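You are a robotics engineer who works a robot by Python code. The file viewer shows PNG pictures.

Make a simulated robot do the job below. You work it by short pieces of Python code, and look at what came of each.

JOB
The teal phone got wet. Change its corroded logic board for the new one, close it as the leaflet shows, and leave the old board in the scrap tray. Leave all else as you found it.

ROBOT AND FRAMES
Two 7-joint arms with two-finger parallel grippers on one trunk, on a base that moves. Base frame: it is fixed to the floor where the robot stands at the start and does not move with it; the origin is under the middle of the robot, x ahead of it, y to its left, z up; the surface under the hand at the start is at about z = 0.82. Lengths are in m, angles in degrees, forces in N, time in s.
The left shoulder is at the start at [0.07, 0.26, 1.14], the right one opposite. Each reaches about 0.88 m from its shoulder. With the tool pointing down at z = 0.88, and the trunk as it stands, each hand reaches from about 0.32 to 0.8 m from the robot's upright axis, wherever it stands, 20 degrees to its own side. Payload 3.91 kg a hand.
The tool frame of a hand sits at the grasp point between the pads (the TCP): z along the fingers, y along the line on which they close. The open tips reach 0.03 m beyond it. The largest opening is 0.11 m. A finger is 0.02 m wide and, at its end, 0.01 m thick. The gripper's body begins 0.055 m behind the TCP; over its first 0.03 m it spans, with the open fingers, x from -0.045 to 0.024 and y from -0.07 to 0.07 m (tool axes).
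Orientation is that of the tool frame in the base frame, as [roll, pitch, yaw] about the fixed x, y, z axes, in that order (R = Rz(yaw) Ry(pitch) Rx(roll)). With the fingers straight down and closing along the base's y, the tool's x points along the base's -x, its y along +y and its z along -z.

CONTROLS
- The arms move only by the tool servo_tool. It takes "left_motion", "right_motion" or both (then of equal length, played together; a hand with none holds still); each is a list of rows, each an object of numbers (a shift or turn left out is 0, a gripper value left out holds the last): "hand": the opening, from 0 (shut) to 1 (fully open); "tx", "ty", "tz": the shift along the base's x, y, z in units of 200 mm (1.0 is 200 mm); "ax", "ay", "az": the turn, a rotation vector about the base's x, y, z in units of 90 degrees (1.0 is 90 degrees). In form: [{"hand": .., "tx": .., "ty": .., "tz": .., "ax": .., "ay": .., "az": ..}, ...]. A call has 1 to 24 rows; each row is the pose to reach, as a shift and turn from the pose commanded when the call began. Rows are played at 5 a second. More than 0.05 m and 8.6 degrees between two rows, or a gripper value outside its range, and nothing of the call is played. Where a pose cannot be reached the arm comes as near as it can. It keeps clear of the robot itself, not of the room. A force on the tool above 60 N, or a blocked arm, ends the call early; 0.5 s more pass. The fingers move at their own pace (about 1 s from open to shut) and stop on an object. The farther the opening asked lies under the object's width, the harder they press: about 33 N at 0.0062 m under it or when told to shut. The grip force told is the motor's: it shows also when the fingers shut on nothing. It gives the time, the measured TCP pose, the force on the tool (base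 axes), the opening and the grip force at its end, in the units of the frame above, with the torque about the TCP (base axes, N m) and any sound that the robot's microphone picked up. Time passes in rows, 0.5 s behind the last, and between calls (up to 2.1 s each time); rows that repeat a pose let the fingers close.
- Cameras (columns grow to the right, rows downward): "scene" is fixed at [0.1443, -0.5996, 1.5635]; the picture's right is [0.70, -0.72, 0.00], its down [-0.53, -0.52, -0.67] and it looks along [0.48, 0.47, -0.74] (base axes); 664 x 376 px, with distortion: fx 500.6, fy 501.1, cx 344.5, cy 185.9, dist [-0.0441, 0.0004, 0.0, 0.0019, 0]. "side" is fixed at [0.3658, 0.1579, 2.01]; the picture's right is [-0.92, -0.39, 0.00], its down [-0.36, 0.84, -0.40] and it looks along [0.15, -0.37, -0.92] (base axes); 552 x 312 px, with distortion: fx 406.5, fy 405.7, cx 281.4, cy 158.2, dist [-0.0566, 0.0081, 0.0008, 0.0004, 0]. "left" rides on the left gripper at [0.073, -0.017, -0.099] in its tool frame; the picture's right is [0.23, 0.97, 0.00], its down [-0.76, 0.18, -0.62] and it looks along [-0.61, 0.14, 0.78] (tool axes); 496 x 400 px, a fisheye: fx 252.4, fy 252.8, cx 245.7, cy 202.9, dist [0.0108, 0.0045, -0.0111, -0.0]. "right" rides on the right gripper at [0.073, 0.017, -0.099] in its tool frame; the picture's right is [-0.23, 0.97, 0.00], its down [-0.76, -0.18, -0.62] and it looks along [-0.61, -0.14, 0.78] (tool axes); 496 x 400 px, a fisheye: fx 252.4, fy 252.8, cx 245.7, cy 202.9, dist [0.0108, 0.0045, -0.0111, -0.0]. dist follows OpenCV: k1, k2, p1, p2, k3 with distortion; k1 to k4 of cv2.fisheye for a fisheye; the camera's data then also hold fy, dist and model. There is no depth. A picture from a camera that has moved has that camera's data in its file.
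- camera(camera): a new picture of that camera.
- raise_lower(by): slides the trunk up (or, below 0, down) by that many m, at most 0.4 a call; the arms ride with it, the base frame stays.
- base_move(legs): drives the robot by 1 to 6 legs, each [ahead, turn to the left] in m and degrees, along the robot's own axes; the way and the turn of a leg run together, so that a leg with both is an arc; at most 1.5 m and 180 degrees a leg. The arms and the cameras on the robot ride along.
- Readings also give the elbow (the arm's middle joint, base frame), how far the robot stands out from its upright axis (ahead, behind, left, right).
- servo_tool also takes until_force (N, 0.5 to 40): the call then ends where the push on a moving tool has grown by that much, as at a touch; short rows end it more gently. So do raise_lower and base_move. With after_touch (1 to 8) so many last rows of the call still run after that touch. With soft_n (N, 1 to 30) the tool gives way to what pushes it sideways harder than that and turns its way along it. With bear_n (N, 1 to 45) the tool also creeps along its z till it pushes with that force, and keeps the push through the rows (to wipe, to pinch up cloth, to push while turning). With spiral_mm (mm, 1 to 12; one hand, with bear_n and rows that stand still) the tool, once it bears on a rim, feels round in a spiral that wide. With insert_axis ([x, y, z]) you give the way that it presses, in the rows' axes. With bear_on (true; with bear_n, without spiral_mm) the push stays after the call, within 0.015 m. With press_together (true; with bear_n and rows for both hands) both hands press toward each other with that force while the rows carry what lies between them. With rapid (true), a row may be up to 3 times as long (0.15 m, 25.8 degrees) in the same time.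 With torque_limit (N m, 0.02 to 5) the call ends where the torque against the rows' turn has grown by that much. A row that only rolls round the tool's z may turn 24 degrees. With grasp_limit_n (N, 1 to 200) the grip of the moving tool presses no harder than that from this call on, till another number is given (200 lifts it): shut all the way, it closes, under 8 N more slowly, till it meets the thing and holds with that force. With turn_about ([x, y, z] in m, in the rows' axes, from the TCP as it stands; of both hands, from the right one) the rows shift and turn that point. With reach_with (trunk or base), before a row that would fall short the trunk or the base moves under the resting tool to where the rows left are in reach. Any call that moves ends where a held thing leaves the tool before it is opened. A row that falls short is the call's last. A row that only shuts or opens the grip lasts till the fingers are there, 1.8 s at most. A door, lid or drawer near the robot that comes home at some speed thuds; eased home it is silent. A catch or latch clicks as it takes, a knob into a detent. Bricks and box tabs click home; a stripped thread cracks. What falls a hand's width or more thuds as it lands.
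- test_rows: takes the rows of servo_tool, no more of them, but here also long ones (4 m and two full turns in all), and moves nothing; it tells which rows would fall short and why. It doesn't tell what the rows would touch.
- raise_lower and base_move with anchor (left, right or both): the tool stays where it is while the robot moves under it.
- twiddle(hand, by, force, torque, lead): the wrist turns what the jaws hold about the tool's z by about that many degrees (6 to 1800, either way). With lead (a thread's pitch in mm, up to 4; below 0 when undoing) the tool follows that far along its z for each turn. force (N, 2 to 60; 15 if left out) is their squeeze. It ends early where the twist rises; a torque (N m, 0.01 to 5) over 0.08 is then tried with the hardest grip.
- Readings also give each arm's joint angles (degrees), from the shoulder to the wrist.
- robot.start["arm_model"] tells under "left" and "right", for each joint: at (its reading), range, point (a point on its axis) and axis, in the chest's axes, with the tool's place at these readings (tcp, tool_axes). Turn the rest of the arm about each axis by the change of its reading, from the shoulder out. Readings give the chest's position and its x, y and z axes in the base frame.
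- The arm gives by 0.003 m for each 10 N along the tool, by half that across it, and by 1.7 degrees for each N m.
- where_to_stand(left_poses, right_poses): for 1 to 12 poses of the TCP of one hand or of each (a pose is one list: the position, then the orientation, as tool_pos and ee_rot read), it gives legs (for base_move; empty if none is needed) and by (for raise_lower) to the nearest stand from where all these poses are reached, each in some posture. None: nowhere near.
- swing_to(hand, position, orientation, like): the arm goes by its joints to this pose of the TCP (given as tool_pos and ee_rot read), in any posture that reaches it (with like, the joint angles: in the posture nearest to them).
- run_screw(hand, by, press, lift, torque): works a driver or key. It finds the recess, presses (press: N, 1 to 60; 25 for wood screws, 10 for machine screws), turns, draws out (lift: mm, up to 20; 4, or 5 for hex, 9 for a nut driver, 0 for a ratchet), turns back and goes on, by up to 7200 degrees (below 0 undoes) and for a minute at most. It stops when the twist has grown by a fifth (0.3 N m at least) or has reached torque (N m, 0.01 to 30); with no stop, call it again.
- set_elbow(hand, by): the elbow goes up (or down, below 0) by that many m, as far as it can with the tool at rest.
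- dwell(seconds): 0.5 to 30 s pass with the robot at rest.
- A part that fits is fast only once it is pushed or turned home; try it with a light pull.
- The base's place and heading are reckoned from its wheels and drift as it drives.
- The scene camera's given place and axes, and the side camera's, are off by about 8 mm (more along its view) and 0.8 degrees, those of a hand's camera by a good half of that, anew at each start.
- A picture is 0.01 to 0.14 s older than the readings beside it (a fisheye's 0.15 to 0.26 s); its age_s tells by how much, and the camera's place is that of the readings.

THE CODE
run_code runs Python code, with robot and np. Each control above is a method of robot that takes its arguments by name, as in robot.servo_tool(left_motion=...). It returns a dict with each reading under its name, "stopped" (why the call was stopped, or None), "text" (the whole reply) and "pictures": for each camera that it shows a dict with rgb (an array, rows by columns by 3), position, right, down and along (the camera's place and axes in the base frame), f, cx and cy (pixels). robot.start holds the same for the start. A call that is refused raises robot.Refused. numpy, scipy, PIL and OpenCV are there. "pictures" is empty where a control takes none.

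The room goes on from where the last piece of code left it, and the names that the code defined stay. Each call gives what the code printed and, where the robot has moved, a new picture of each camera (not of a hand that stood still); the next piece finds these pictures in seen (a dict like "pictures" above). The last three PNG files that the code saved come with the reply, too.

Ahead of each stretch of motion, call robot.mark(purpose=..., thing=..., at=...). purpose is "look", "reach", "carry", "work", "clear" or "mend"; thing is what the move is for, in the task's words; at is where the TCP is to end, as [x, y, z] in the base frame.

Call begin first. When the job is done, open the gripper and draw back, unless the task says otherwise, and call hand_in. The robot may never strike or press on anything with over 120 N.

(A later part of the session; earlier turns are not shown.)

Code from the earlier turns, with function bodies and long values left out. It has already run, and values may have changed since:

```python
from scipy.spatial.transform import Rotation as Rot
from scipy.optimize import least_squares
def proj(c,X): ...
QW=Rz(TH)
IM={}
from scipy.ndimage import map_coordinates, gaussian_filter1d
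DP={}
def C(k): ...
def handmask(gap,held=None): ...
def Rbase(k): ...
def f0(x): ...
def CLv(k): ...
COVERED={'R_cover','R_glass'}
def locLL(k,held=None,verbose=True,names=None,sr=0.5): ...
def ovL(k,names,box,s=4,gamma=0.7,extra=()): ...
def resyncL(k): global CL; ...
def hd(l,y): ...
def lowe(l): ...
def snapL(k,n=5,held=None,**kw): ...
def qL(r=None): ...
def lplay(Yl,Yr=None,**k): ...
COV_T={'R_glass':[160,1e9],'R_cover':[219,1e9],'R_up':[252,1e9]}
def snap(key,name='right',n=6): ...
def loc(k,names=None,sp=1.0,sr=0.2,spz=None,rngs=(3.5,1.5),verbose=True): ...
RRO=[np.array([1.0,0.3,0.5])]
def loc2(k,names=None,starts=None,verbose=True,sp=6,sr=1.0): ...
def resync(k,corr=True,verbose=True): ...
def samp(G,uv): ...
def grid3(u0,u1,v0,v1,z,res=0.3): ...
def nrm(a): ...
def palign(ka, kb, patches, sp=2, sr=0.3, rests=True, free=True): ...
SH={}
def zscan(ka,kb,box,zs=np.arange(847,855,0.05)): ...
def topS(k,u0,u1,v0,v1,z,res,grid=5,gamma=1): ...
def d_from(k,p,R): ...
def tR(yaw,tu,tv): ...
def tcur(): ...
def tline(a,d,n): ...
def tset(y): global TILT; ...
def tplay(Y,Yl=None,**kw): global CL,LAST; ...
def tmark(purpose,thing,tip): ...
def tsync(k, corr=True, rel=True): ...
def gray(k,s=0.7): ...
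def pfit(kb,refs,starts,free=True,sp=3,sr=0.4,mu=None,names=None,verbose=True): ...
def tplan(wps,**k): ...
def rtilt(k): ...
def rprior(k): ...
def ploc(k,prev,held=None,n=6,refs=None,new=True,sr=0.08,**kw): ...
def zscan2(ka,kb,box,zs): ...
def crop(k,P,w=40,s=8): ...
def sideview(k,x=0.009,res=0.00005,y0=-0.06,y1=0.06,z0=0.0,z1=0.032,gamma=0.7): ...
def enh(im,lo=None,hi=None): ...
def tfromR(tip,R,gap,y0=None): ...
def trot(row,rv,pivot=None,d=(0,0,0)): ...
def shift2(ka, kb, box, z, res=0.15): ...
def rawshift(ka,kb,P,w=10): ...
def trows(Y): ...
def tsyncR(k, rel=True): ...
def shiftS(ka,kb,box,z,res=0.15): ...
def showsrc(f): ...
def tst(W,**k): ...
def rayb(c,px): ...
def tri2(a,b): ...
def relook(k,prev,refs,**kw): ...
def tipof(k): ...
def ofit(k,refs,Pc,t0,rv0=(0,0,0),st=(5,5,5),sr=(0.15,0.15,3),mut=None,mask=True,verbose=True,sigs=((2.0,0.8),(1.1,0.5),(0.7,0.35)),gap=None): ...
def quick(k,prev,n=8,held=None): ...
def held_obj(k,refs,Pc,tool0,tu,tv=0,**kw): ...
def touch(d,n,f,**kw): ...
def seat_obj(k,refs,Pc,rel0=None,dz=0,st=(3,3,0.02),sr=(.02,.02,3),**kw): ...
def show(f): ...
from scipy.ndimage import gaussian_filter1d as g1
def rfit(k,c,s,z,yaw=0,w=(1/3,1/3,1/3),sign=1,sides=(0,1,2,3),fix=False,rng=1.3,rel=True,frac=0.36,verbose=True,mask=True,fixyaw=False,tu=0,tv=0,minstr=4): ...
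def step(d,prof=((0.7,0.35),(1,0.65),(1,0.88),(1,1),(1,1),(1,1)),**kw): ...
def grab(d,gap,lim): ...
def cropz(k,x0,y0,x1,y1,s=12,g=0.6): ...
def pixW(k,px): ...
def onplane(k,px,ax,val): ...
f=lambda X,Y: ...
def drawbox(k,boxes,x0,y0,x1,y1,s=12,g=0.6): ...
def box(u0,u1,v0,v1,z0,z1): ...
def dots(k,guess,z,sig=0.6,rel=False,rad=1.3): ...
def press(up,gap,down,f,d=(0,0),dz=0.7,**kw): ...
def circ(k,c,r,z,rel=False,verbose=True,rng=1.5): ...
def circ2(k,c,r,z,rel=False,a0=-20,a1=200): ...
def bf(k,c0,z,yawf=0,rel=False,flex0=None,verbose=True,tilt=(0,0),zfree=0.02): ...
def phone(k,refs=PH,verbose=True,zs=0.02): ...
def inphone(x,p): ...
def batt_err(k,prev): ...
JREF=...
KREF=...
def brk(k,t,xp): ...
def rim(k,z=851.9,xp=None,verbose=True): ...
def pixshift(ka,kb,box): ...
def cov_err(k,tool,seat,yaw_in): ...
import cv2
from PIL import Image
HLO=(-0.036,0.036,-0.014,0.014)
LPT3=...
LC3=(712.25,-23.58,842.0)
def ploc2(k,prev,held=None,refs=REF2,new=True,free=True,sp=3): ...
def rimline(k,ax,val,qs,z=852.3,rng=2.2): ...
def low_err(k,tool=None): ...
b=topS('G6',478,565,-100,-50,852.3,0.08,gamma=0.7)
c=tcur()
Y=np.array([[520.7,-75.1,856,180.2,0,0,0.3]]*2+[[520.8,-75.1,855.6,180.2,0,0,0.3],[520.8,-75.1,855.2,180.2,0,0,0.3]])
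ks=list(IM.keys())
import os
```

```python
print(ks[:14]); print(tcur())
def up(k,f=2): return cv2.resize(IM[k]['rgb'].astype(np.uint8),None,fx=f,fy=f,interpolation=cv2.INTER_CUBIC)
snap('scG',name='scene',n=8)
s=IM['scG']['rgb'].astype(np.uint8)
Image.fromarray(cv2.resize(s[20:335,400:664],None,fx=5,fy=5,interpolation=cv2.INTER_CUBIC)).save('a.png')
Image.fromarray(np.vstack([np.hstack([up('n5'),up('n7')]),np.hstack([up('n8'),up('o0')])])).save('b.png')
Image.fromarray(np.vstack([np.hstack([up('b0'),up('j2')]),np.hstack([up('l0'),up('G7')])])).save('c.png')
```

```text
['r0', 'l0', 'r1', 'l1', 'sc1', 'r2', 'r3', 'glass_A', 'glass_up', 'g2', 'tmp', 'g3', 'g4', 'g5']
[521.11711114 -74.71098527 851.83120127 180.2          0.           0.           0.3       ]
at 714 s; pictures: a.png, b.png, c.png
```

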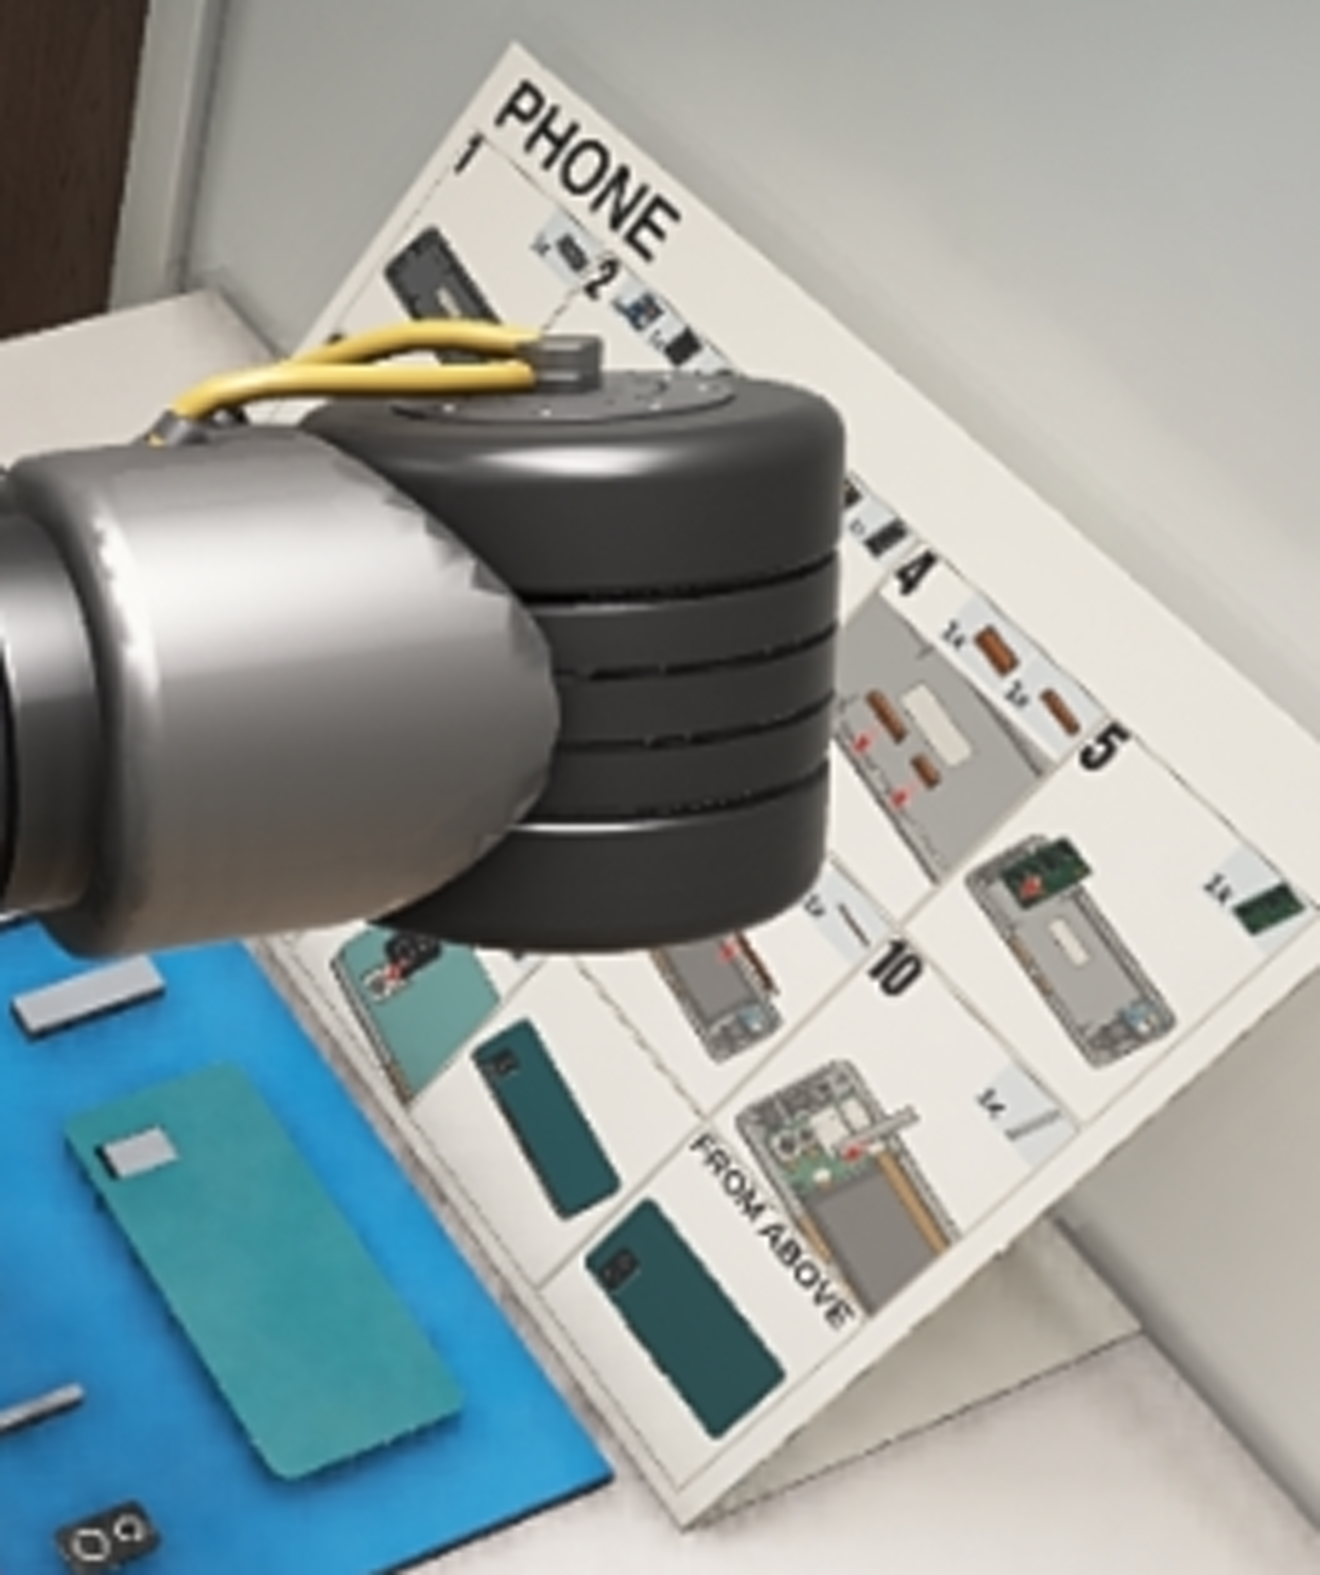

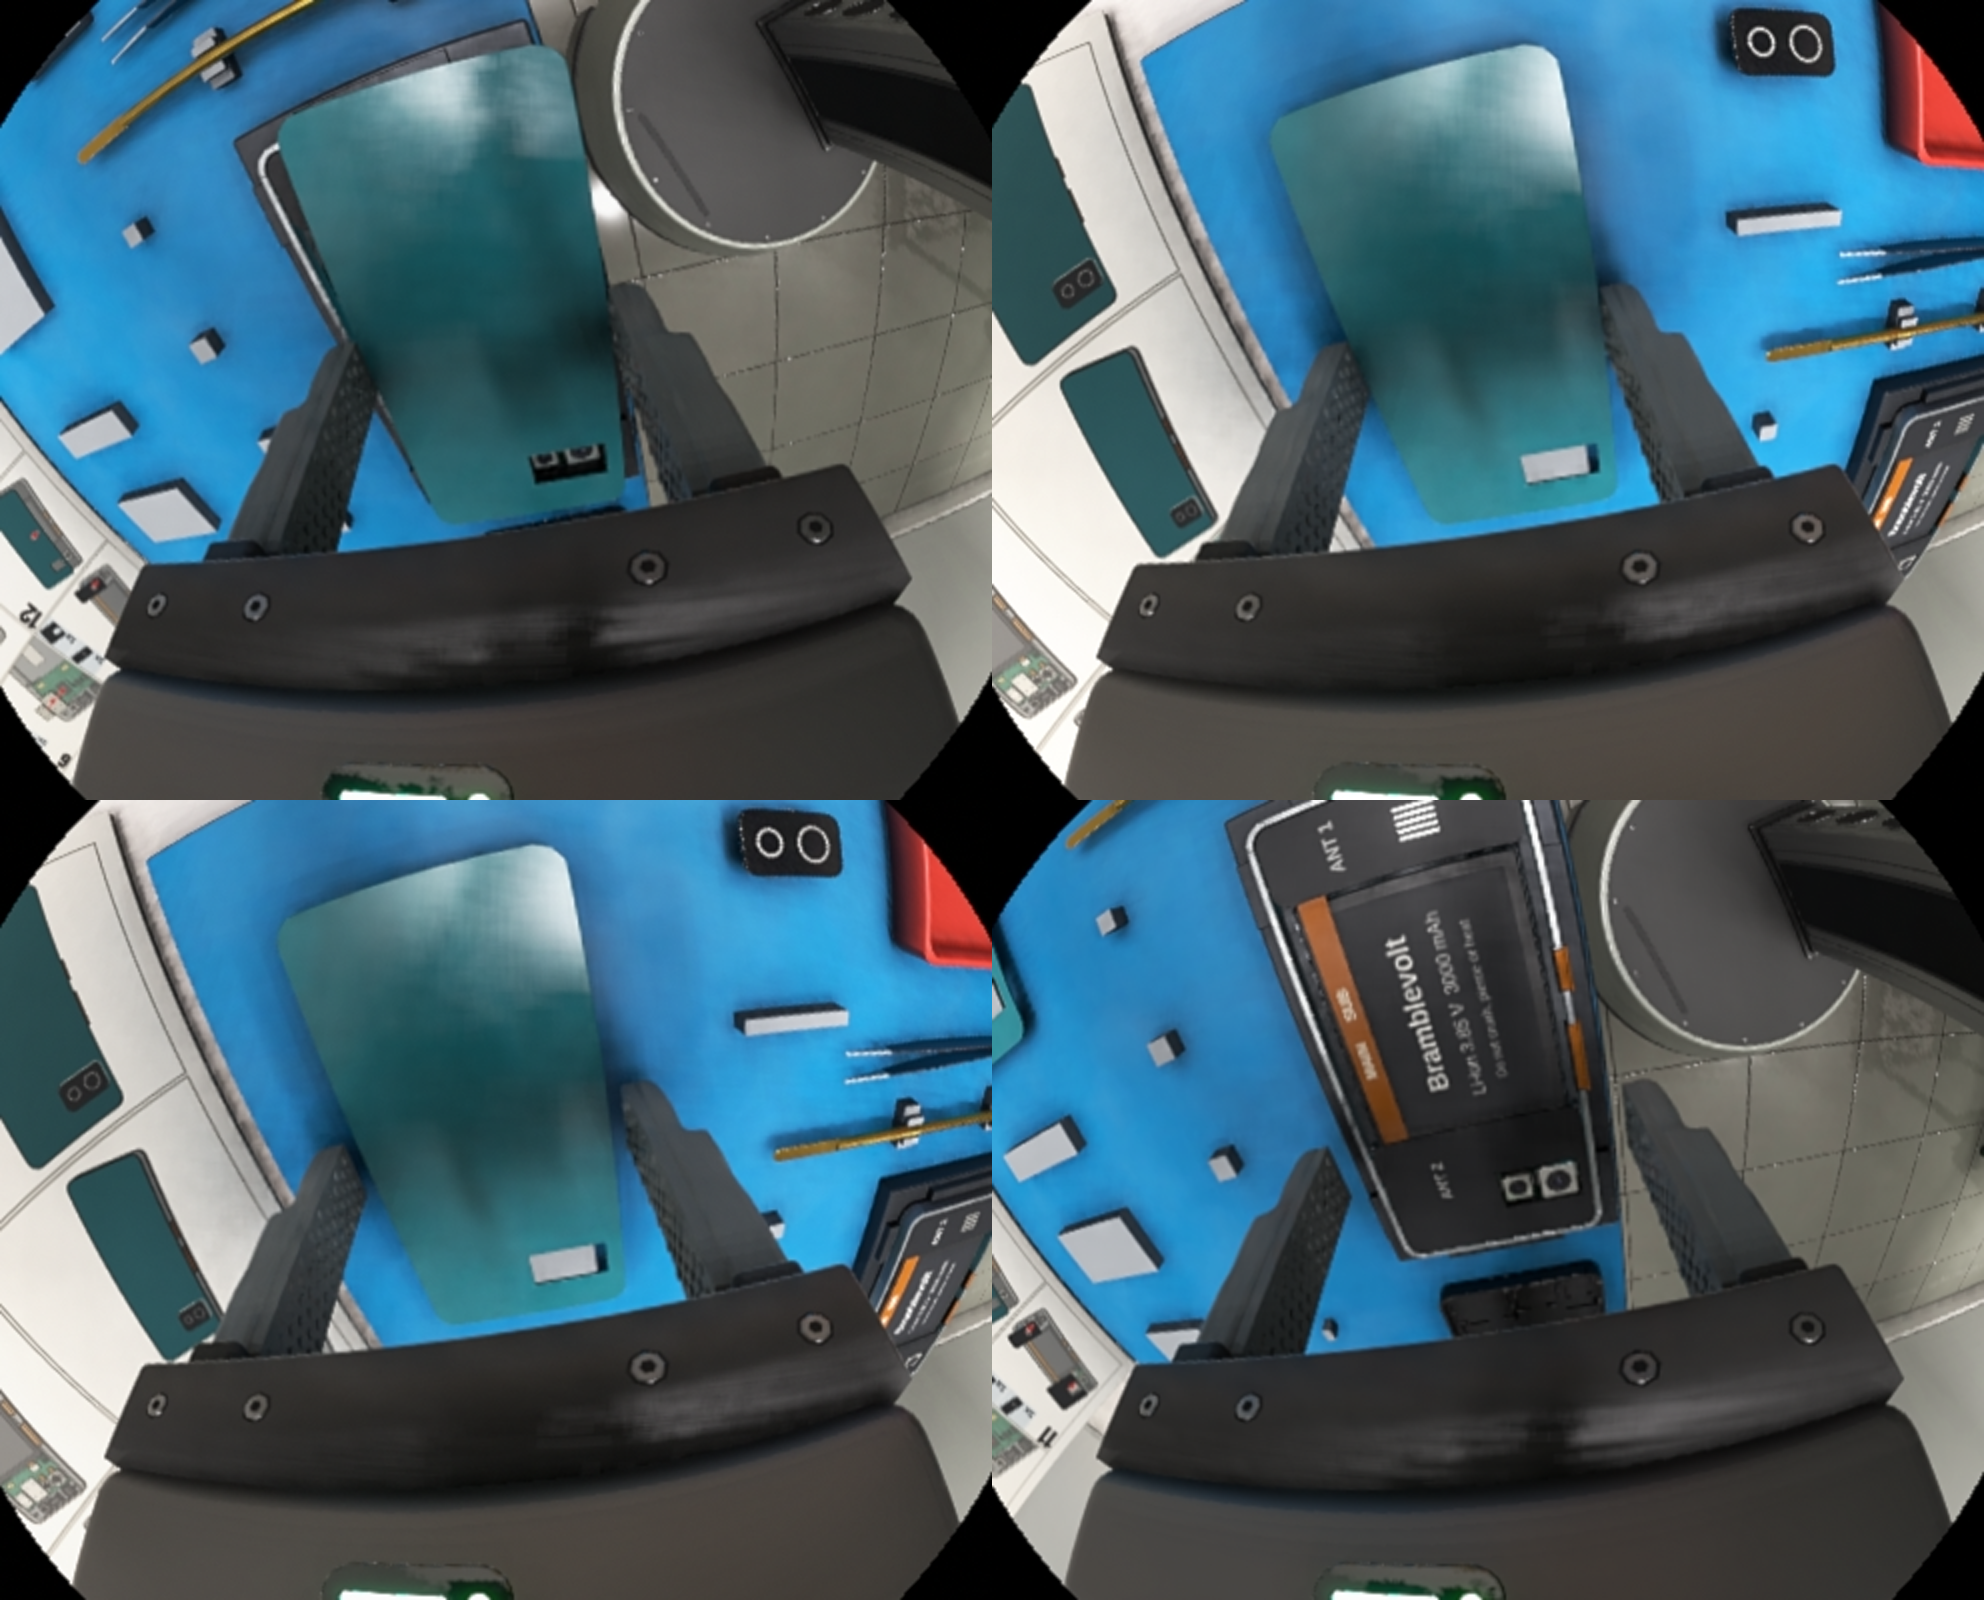

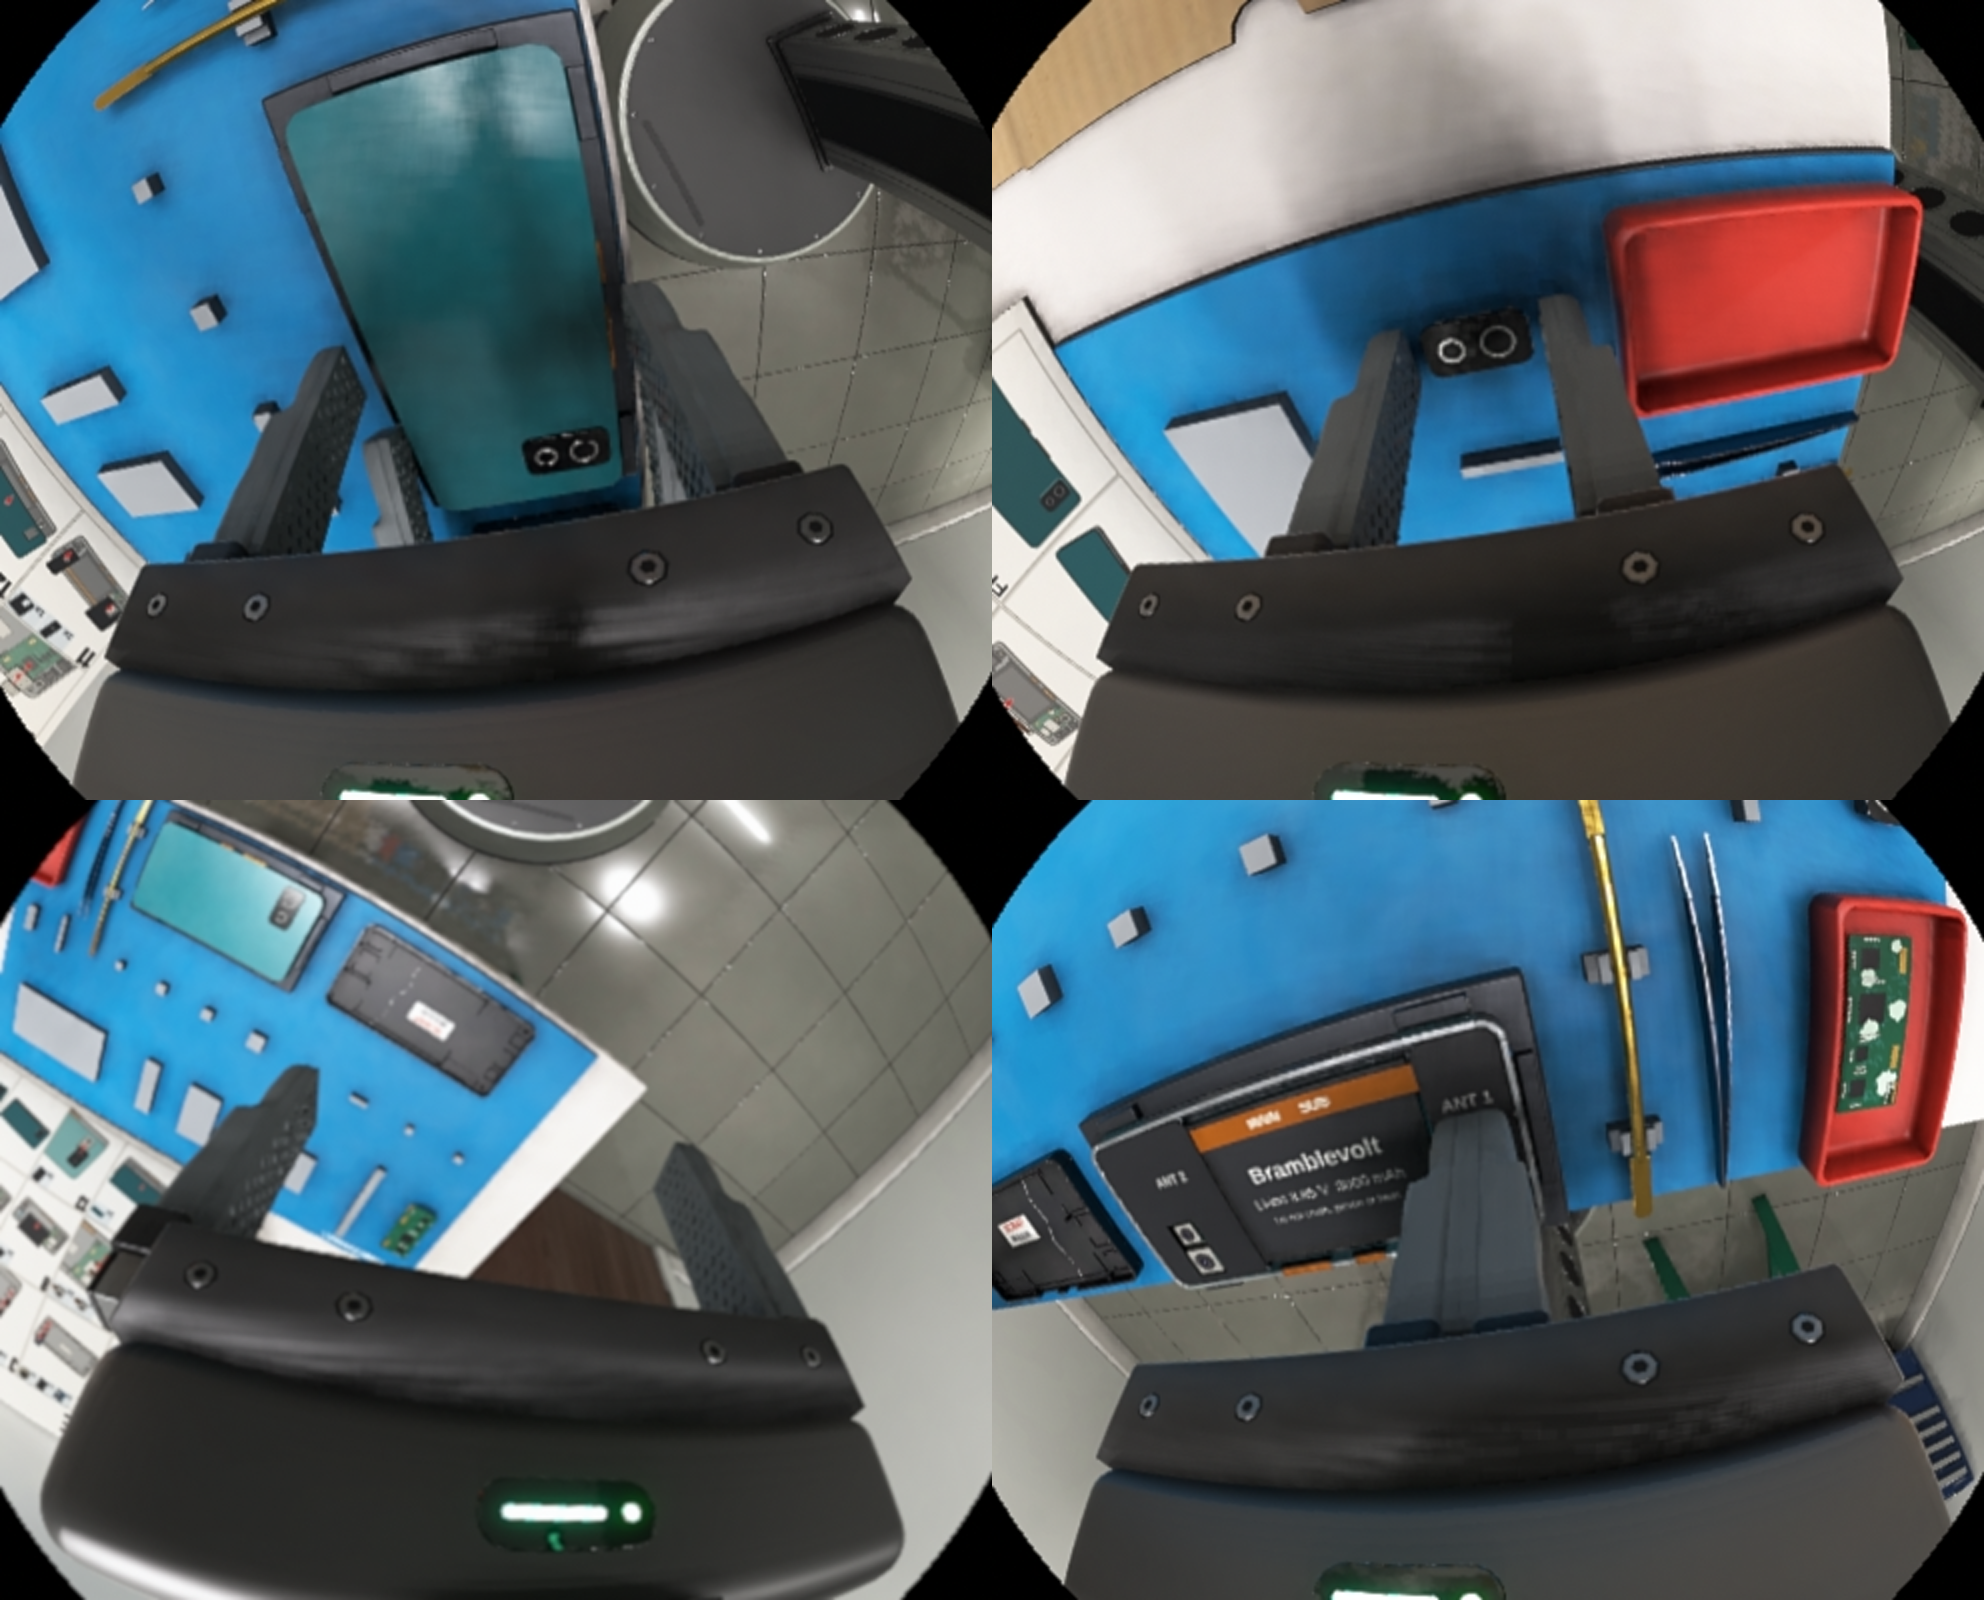

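```python
for k in ['n6','n7','n8','o0','j1','j2']:
    try: print(k,tipof(k)[0].round(2),DP[k].round(2),SH.get(k))
    except Exception as e: print(k,e)
y=rfit('n8',(711,-149),(71.5,151),842,yaw=0,w=(0,1,-1),rel=False,rng=2.5)
y=rfit('G0',(711,-149),(71.5,151),842,yaw=0,w=(0,1,-1),rel=False,rng=2.5)
y=rfit('G1',(711,-149),(71.5,151),842,yaw=0,w=(0,1,-1),rel=False,rng=2.5)
Y=tplan([[526,-77,863,176,10,0,0.3],[610,-108,878,135,55,0,0.5],[698,-143,866,95,82,0.1,0.7],[710,-147.5,847.5,90,82,0.1,0.7]],vmax=25,hold=2)
print(len(Y)); print(Y.round(1)); print(robot.test_rows(right_motion=trows(Y))['text'][:300])
a=topS('n8',665,760,-235,-65,842,0.12,gamma=0.8,grid=10); Image.fromarray(a).save('b.png')
print(JREF,KREF)
```

```text
n6 'n6'
n7 [ 705.23 -142.59  830.13] [ -6.96   6.45 -10.47  -0.1   -0.43   0.24] None
n8 'n8'
o0 [518.32  12.58 861.2 ] [-1.53  0.63  1.19 -0.1   0.34  0.11] None
j1 [ 615.21 -219.07  841.79] [-0.53  2.44  0.19 -0.25  0.12  0.24] None
j2 'j2'
   n8 c [ 711.99 -148.53] yaw -0.07 size [ 72.35 152.02] edges u 675.81..748.16 v -224.54..-72.52 n [159, 55, 182, 86] mad 0.08
   G0 c [ 711.86 -146.86] yaw 0.11 size [ 74.25 151.16] edges u 674.74..748.98 v -222.44..-71.28 n [152, 84, 181, 0] mad 0.10
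   G1 c [ 712.08 -146.77] yaw 0.17 size [ 74.54 151.16] edges u 674.81..749.35 v -222.35..-71.19 n [114, 83, 181, 0] mad 0.09
18
[[ 525.8  -76.9  862.9  176.1    9.8    0.     0.3]
 [ 532.4  -79.7  866.2  171.8   16.7    0.     0.3]
 [ 540.8  -82.9  869.3  167.    23.5    0.     0.3]
 [ 551.4  -86.9  872.2  161.5   30.2    0.     0.3]
 [ 564.4  -91.5  874.7  155.4   36.9    0.     0.4]
 [ 579.5  -96.9  876.6  148.7   43.3    0.     0.4]
 [ 595.9 -102.7  877.7  141.5   49.6    0.     0.5]
 [ 612.1 -108.8  878.   134.    55.8    0.     0.5]
 [ 628.7 -115.3  877.5  126.2   62.5    0.     0.5]
 [ 645.4 -122.   876.4  118.5   69.     0.     0.6]
 [ 660.9 -128.3  874.6  111.4   74.5    0.1    0.6]
 [ 674.7 -133.8  872.2  105.2   78.6    0.1    0.7]
 [ 686.2 -138.4  869.6  100.1   82.     0.1    0.7]
 [ 695.7 -142.1  866.8   96.    82.     0.1    0.7]
 [ 703.4 -145.1  860.2   92.7   82.     0.1    0.7]
 [ 710.  -147.5  847.5   90.    82.     0.1    0.7]
 [ 710.  -147.5  847.5   90.    82.     0.1    0.7]
 [ 710.  -147.5  847.5   90.    82.     0.1    0.7]]
every row is in reach
[('u21', (603, 630, -228, -213, 842.8), 1), ('u21', (680, 715, -108, -86, 842), 1), ('u21', (585, 620, -135, -120, 842), 1), ('u21', (560, 580, -250, -185, 850), 1)] [('E0', (603, 630, -228, -213, 842.8), 1), ('E0', (680, 715, -108, -86, 842), 1), ('E0', (585, 620, -135, -120, 842), 1), ('E0', (560, 580, -250, -185, 850), 1), ('E0', (610, 621, -94, -83, 841), 1)]
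at 714 s; pictures: scene, side, b.png
```

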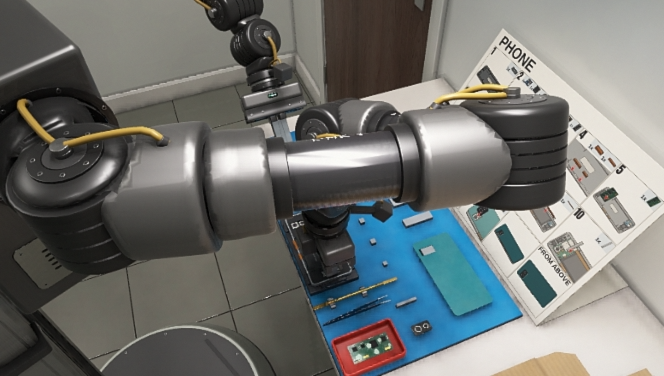

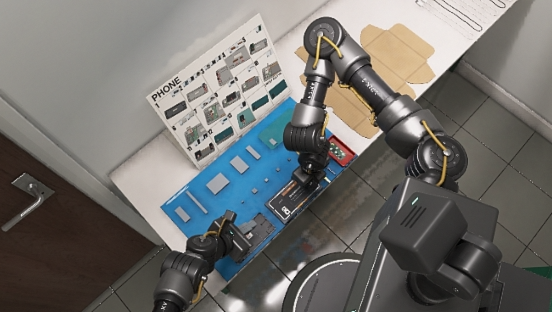

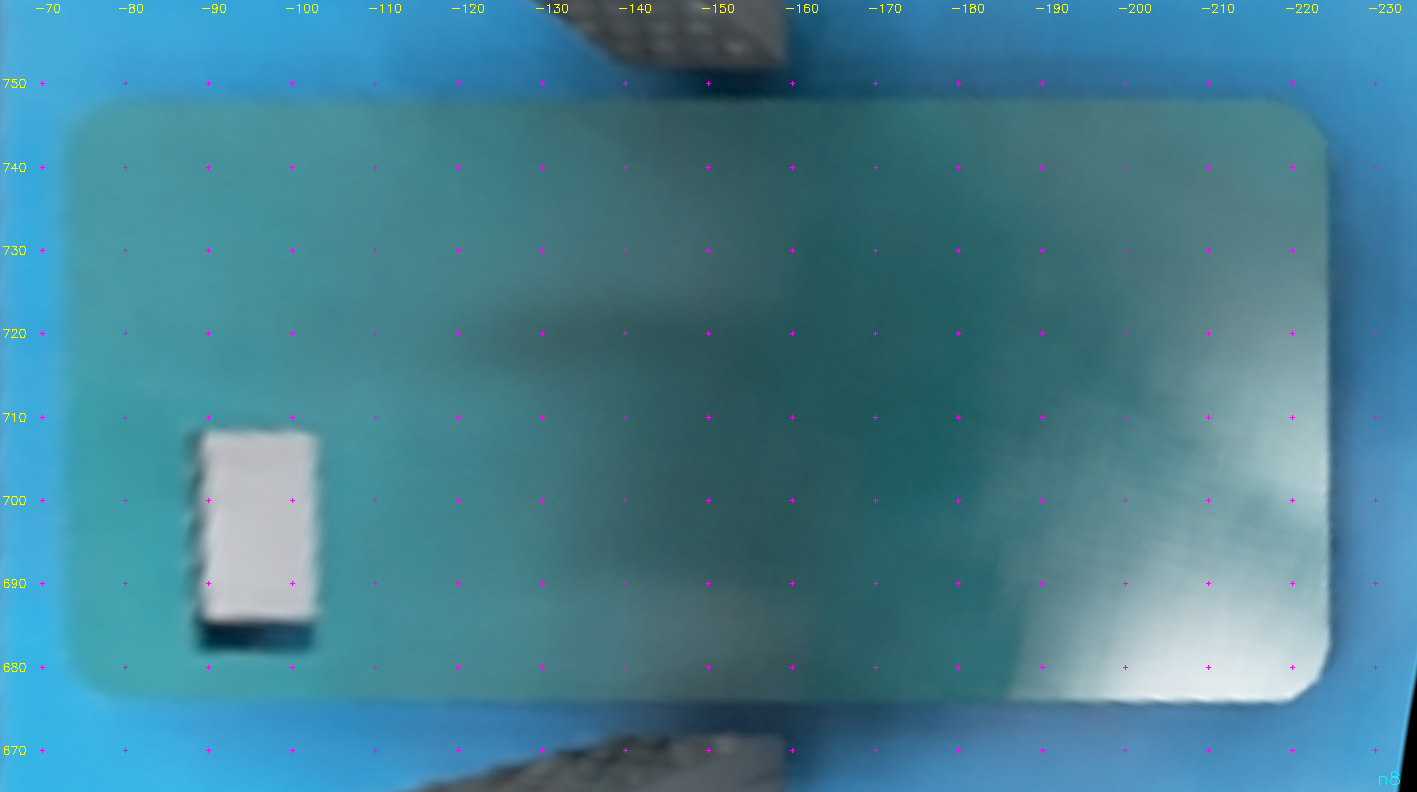

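```python
tmark('reach','back cover',[712,-148,840])
Y=tplan([[523,-75.5,858,178.5,0,0,0.3],[545,-84,869,166,20,0,0.3],[610,-108,877,135,55,0,0.5],[695,-141.5,863,96,82,0.1,0.6],[708,-146.3,851.5,91,82,0.1,0.6],[710.5,-147.3,847.5,90,82,0.1,0.6]],vmax=25,hold=2)
print(len(Y)); r=tplay(Y)
t=ploc('H0','G7',refs=KREF); print(t)
y=rfit('H0',(712,-148),(71.5,151),842,yaw=0,w=(0,1,-1),rel=False,rng=2.5)
a=topS('H0',665,760,-235,-65,842,0.12,gamma=0.8,grid=10); Image.fromarray(a).save('b.png')
```

```text
18
t717.5 cmd [ 710.5 -147.3  847.5   90.    82.     0.1    0.6] read [ 709.8 -146.6  846.7] F [-0.1  0.4 -0.4] T [-0.03 -0.02 -0.01] gap 81.6 G 0.1 
   H0 tip [ 707.77 -145.53  845.87] rel [ 707.77 -145.53] tilt [-1.99 -0.08  0.63] rms 0.67 (13115) edges 25/51
[ 707.77297282 -145.53239702  845.87376617]
   H0 c [ 710.9  -147.29] yaw 0.91 size [ 71.66 148.94] edges u 675.08..746.73 v -221.76..-72.82 n [178, 86, 178, 86] mad 0.15
at 718 s; pictures: scene, right, side, b.png
```

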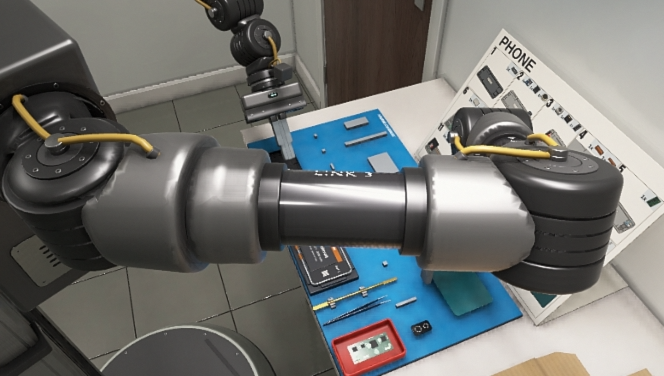

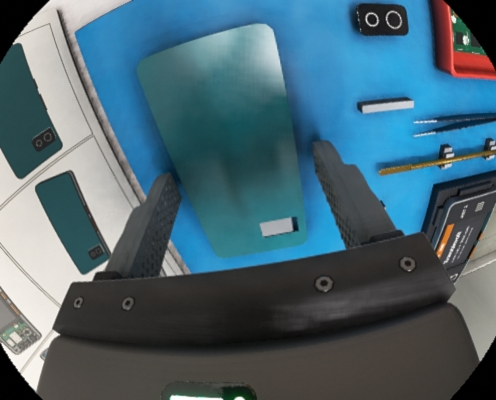

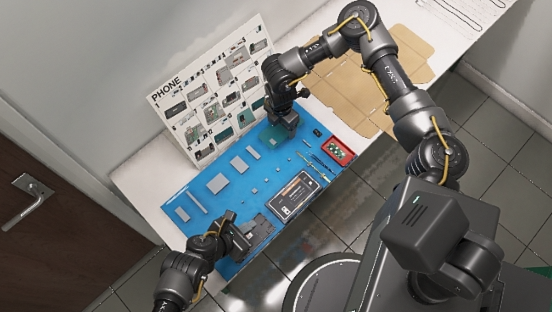

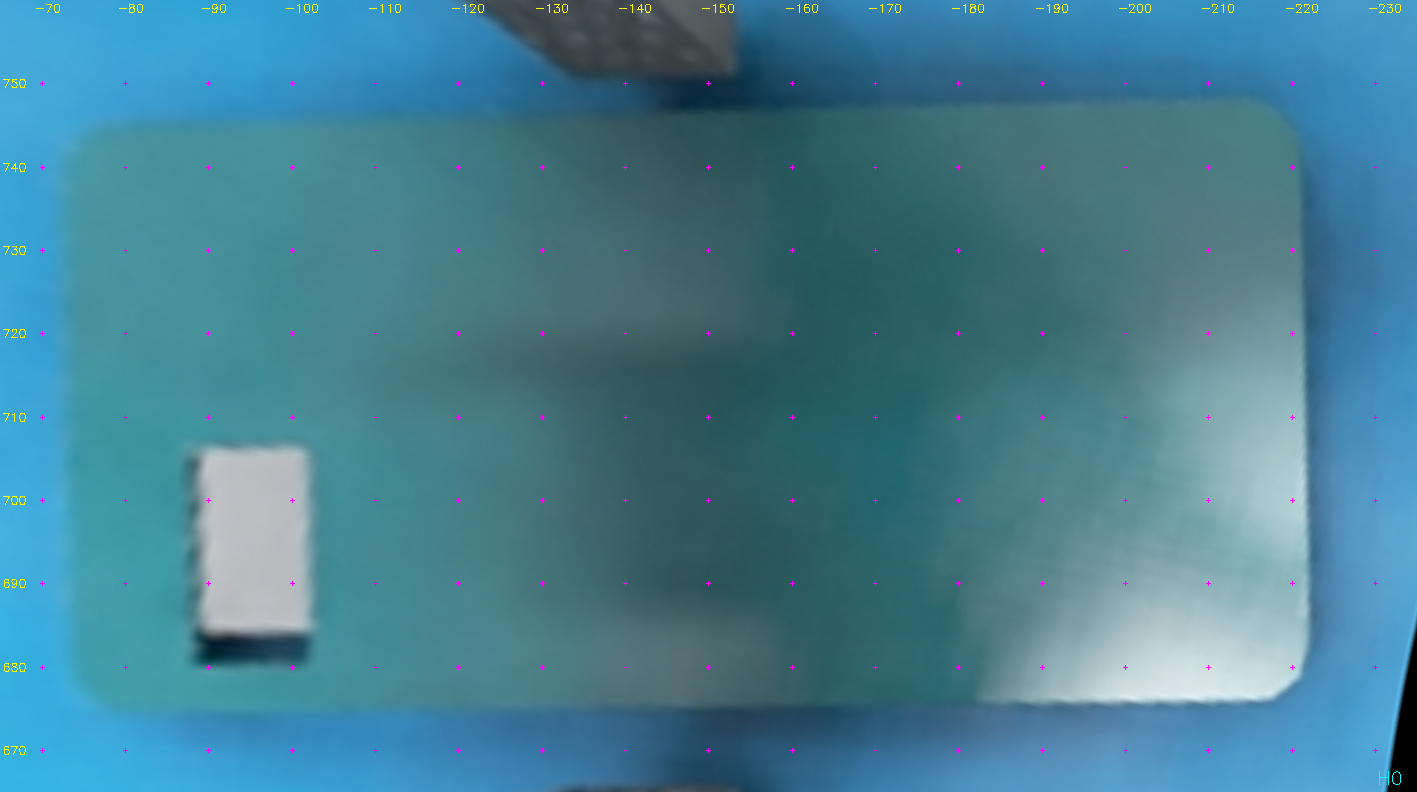

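```python
def dp_read(k):
    mu=np.r_[0,0,0,rprior(k)]; rd_=IM[k]['read']
    Rm=Rot.from_rotvec(np.radians(mu[3:])).as_matrix()@Rbase(k)
    dp=QW.T@np.array(rd_['right_tool_pos'])*1000+RRO[0]-IM[k]['cmd'][0]*1000+Rm[:,2]*5+[0,0,5]
    return np.r_[dp,mu[3:]]
def efit(k,c,size,z,yaw=0,w=(0,1,-1),rng=2.0,sr=(0.1,0.1),sz=5,ss=0.05,sides=(0,1,2,3),frac=(0.42,0.36),minstr=3,rv0=(0,0),absg=False,verbose=True,mask=True):
    "6-dof fit of a rectangle's outline (W frame of picture k)"
    cam=C(k); M=handmask(IM[k]['read']['right_finger_gap'],None); G=IM[k]['rgb'].astype(float)@np.array(w,float)
    x=np.r_[c[0],c[1],z,rv0[0],rv0[1],yaw,size[0],size[1]].astype(float); x0=x.copy(); N=[(1,0),(0,1),(-1,0),(0,-1)]; cp=np.array(cam['position'])*1000
    for rg in (rng,1.0,0.8):
        R=Rot.from_rotvec(np.radians(x[3:6])).as_matrix(); obs=[]
        for j in sides:
            n=np.r_[N[j],0.]; t=np.array([-n[1],n[0],0]); h=x[6+j%2]/2; L=x[7-j%2]
            for q in np.linspace(-1,1,max(5,int(L/1.5)))*L*frac[j%2]:
                d=np.arange(-rg-0.8,rg+0.8,0.05); prof=0; bad=False
                for dq in (-0.5,0,0.5):
                    P=(n[None]*(h+d)[:,None]+t[None]*(q+dq))@R.T+x[:3]; uv=proj(cam,P/1000)
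                    if uv.min()<2 or uv[:,0].max()>493 or uv[:,1].max()>397 or (mask and M[uv[::10,1].round().astype(int),uv[::10,0].round().astype(int)].any()): bad=True;break
                    prof=prof+map_coordinates(G,[uv[:,1],uv[:,0]],order=3,prefilter=False)/3
                if bad: continue
                g=-g1(prof,4,order=1)/0.05
                if absg: g=abs(g)
                g[:12]=0; g[-12:]=0; i=g.argmax()
                if g[i]<minstr or i<=12 or i>=len(g)-13: continue
                lo,hi=max(i-12,0),min(i+13,len(g)); ww=np.clip(g[lo:hi]-0.6*g[i],0,None); dd=(d[lo:hi]*ww).sum()/ww.sum()
                obs.append((j,R@(n*(h+dd)+t*q)+x[:3]))
        J=np.array([j for j,_ in obs]); D=np.array([p-cp for _,p in obs]); NN=np.array([np.r_[N[j],0] for j in J])
        def f(y):
            R=Rot.from_rotvec(np.radians(y[3:6])).as_matrix(); o=R.T@(cp-y[:3]); Dl=D@R; P=o+Dl*(-o[2]/Dl[:,2])[:,None]
            return np.r_[((P*NN).sum(1)-y[6+J%2]/2)/0.2,(y-x0)/np.r_[5,5,sz,sr[0],sr[1],5,ss,ss]*3]
        s=least_squares(f,x,loss='soft_l1'); x=s.x
    tip,Rh=tipof(k)
    if verbose: print('  ',k,'c',x[:3].round(2),'rot',x[3:6].round(2),'size',x[6:].round(2),'n',[int((J==i).sum()) for i in range(4)],'mad %.2f'%(np.median(abs(s.fun[:-8]))*.2),'| c-tip',(x[:3]-tip).round(2),'tool',(Rh.T@(x[:3]-tip)).round(2))
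    return x
for k in ['H0','n8','n7']:
    DP[k]=dp_read(k); SH[k]=np.zeros(2); print(k,DP[k].round(2),tipof(k)[0].round(2))
    x=efit(k,(712,-148),(71.7,151.3),842,rng=3,sr=(0.5,0.5))
    x=efit(k,x[:2],(71.7,151.3),x[2],sr=(0.1,0.1),ss=2)
```

```text
H0 [-1.03  0.76 -0.8  -0.47 -0.05  0.32] [ 709.49 -146.75  846.7 ]
   H0 c [ 712.61 -147.17  842.55] rot [ 0.04 -0.11  0.4 ] size [ 71.7 151.3] n [81, 47, 100, 47] mad 0.05 | c-tip [ 3.12 -0.42 -4.15] tool [ 0.41 -3.16  4.12]
   H0 c [ 712.61 -147.2   842.65] rot [ 0.01 -0.01  0.4 ] size [ 71.68 151.22] n [81, 47, 100, 47] mad 0.05 | c-tip [ 3.12 -0.45 -4.06] tool [ 0.44 -3.16  4.03]
n8 [-0.81  0.36 -0.4   0.33  0.15  0.42] [ 711.12 -148.5   841.1 ]
   n8 c [ 710.91 -148.36  842.59] rot [0.05 0.01 0.31] size [ 71.7 151.3] n [80, 0, 79, 47] mad 0.05 | c-tip [-0.21  0.14  1.49] tool [-0.15  0.21 -1.49]
   n8 c [ 710.88 -148.36  842.79] rot [0.01 0.   0.31] size [ 71.58 151.3 ] n [80, 0, 79, 47] mad 0.05 | c-tip [-0.24  0.14  1.69] tool [-0.15  0.24 -1.69]
n7 [ 0.01  0.78  1.2   0.13 -0.15  0.42] [ 712.07 -148.16  841.8 ]
   n7 c [ 711.97 -148.06  842.93] rot [0.04 0.   0.21] size [ 71.7 151.3] n [74, 0, 59, 47] mad 0.05 | c-tip [-0.1   0.1   1.13] tool [-0.1   0.1  -1.13]
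   n7 c [ 711.95 -148.06  843.07] rot [0.01 0.   0.2 ] size [ 71.62 151.3 ] n [74, 0, 59, 47] mad 0.05 | c-tip [-0.12  0.1   1.27] tool [-0.11  0.12 -1.27]
at 718 s; pictures: none, as the robot has not moved
```

```python
r=step([3.0,-0.5,-5.9,0.05,-4,0.3,-0.5],prof=((0.5,0.4),(0.85,0.75),(1,0.95),(1,1),(1,1),(1,1),(1,1)))
def hloc(k,held=None):
    snap(k,n=6); IM[k]['held']=held; DP[k]=dp_read(k); SH[k]=np.zeros(2); print(k,DP[k].round(2),tipof(k)[0].round(2),'hand tilt',(DP[k][3:5]+tcur()[5:7]).round(2),'yaw %.2f'%(DP[k][5]+tcur()[3]))
hloc('H1'); x=efit('H1',(712.5,-147.3),(71.7,151.3),842.4,yaw=0.4,rng=2.5,sr=(0.5,0.5))
```

```text
t719.0 cmd [ 713.5 -147.8  841.6   90.    78.     0.4    0.1] read [ 711.9 -148.6  841.1] F [-0.3 -0.3 -0.2] T [ 0.   -0.01  0.  ] gap 77.9 G 0.1 
H1 [-1.61 -0.61 -0.5  -0.47 -0.25  0.07] [ 712.   -148.62  841.1 ] hand tilt [-0.07 -0.15] yaw 90.12
   H1 c [ 711.82 -148.07  842.12] rot [0.2  0.01 0.17] size [ 71.7 151.3] n [79, 0, 77, 47] mad 0.05 | c-tip [-0.18  0.55  1.02] tool [-0.55  0.18 -1.02]
at 719 s; pictures: scene, right, side
```

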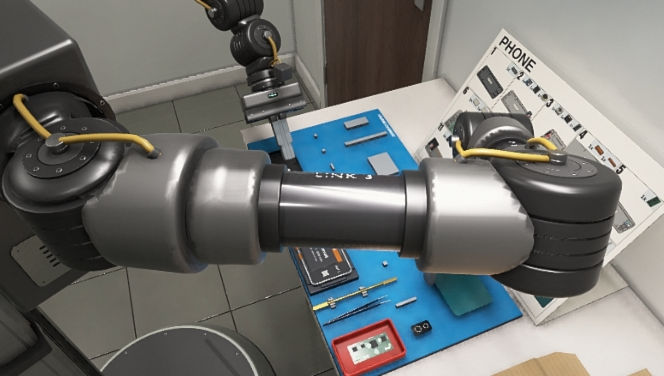

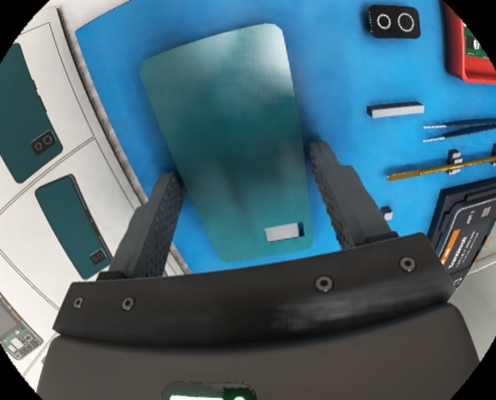

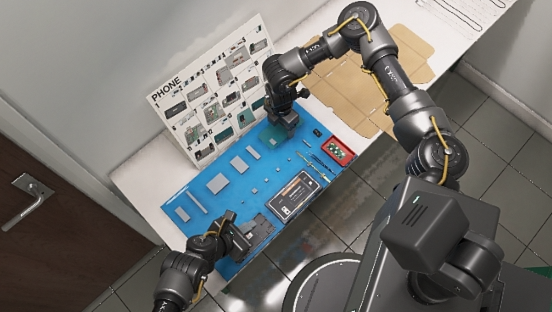

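```python
c=tcur(); tg=c+[0,0.1,-0.85,0,0,-0.1,0.1]; g=tg.copy(); g[4]=69
r=tplay(np.array([tg,tg,tg,tg,g]),grasp_limit_n=8)
r=robot.dwell(seconds=0.5); print(r['right_finger_gap'],r['right_gripper_force'])
HBK=(-0.078,0.078,-0.038,0.038)
hloc('H2',HBK); x=efit('H2',(712,-148),(71.7,151.3),842.2,yaw=0.2,rng=2.0,sr=(1,1))
```

```text
t720.7 cmd [ 713.5 -147.7  840.8   90.    69.     0.3    0.2] read [ 712.3 -149.6  840.1] F [-0.2  0.1  0.2] T [ 0.07 -0.03 -0.01] gap 71.6 G 6.4 
0.0716 6.5
H2 [-1.34 -1.85 -0.65 -0.87 -0.05  0.07] [ 712.18 -149.93  840.1 ] hand tilt [-0.57  0.15] yaw 90.12
   H2 c [ 712.11 -149.42  842.14] rot [0.15 0.04 0.1 ] size [ 71.7 151.3] n [75, 0, 61, 47] mad 0.04 | c-tip [-0.07  0.51  2.04] tool [-0.49  0.07 -2.05]
at 721 s; pictures: scene, right, side
```

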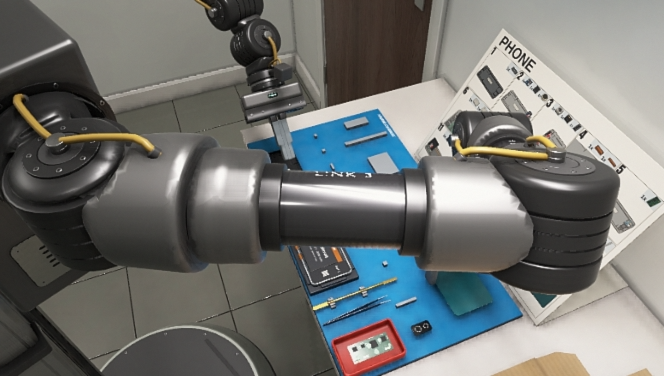

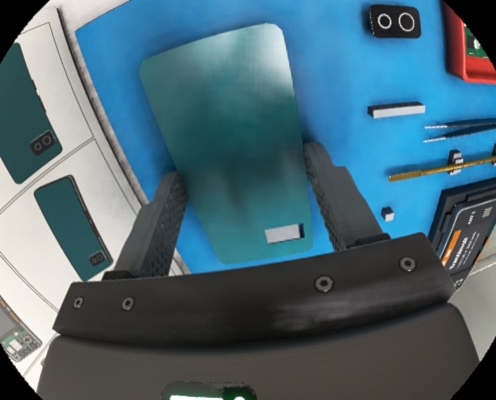

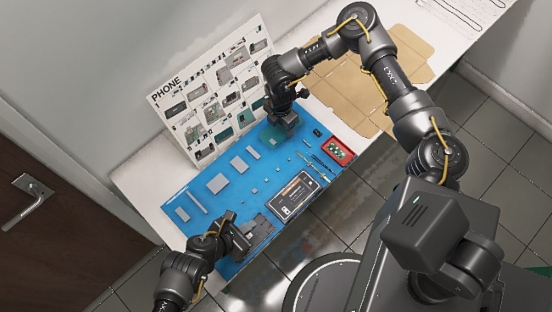

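```python
tmark('carry','back cover',[520.6,-14.5,852.5])
Y=tplan([[712,-147,849,90,69,0.3,0.2],[690,-130,864,90,69,0.2,0.2],[610,-62,873,90,69,0,0.1],[545,-14,867,90,69,-0.2,0],[528,-9,860,90,69,-0.2,0]],vmax=25,hold=2)
print(len(Y)); print(robot.test_rows(right_motion=trows(Y))['text'][:300])
r=tplay(Y)
COV_T['R_cover'][1]=r['time_s']-2; COVERED.discard('R_cover')
hloc('H3',HBK)
Image.fromarray(up('H3',3)).save('a.png')
a=topS('H3',470,575,-105,80,852.3,0.1,gamma=0.7,grid=10); Image.fromarray(a).save('b.png')
```

```text
14
every row is in reach
t724.4 cmd [528.   -9.  860.   90.   69.   -0.2   0. ] read [527.9  -8.8 858.5] F [-0.6  0.1 -0.1] T [-0.03 -0.01 -0.02] gap 71.6 G 7.3 
H3 [-0.1   0.11 -1.5  -0.27  0.15  0.12] [527.83  -9.01 858.5 ] hand tilt [-0.47  0.15] yaw 90.12
at 724 s; pictures: scene, right, side, a.png, b.png
```

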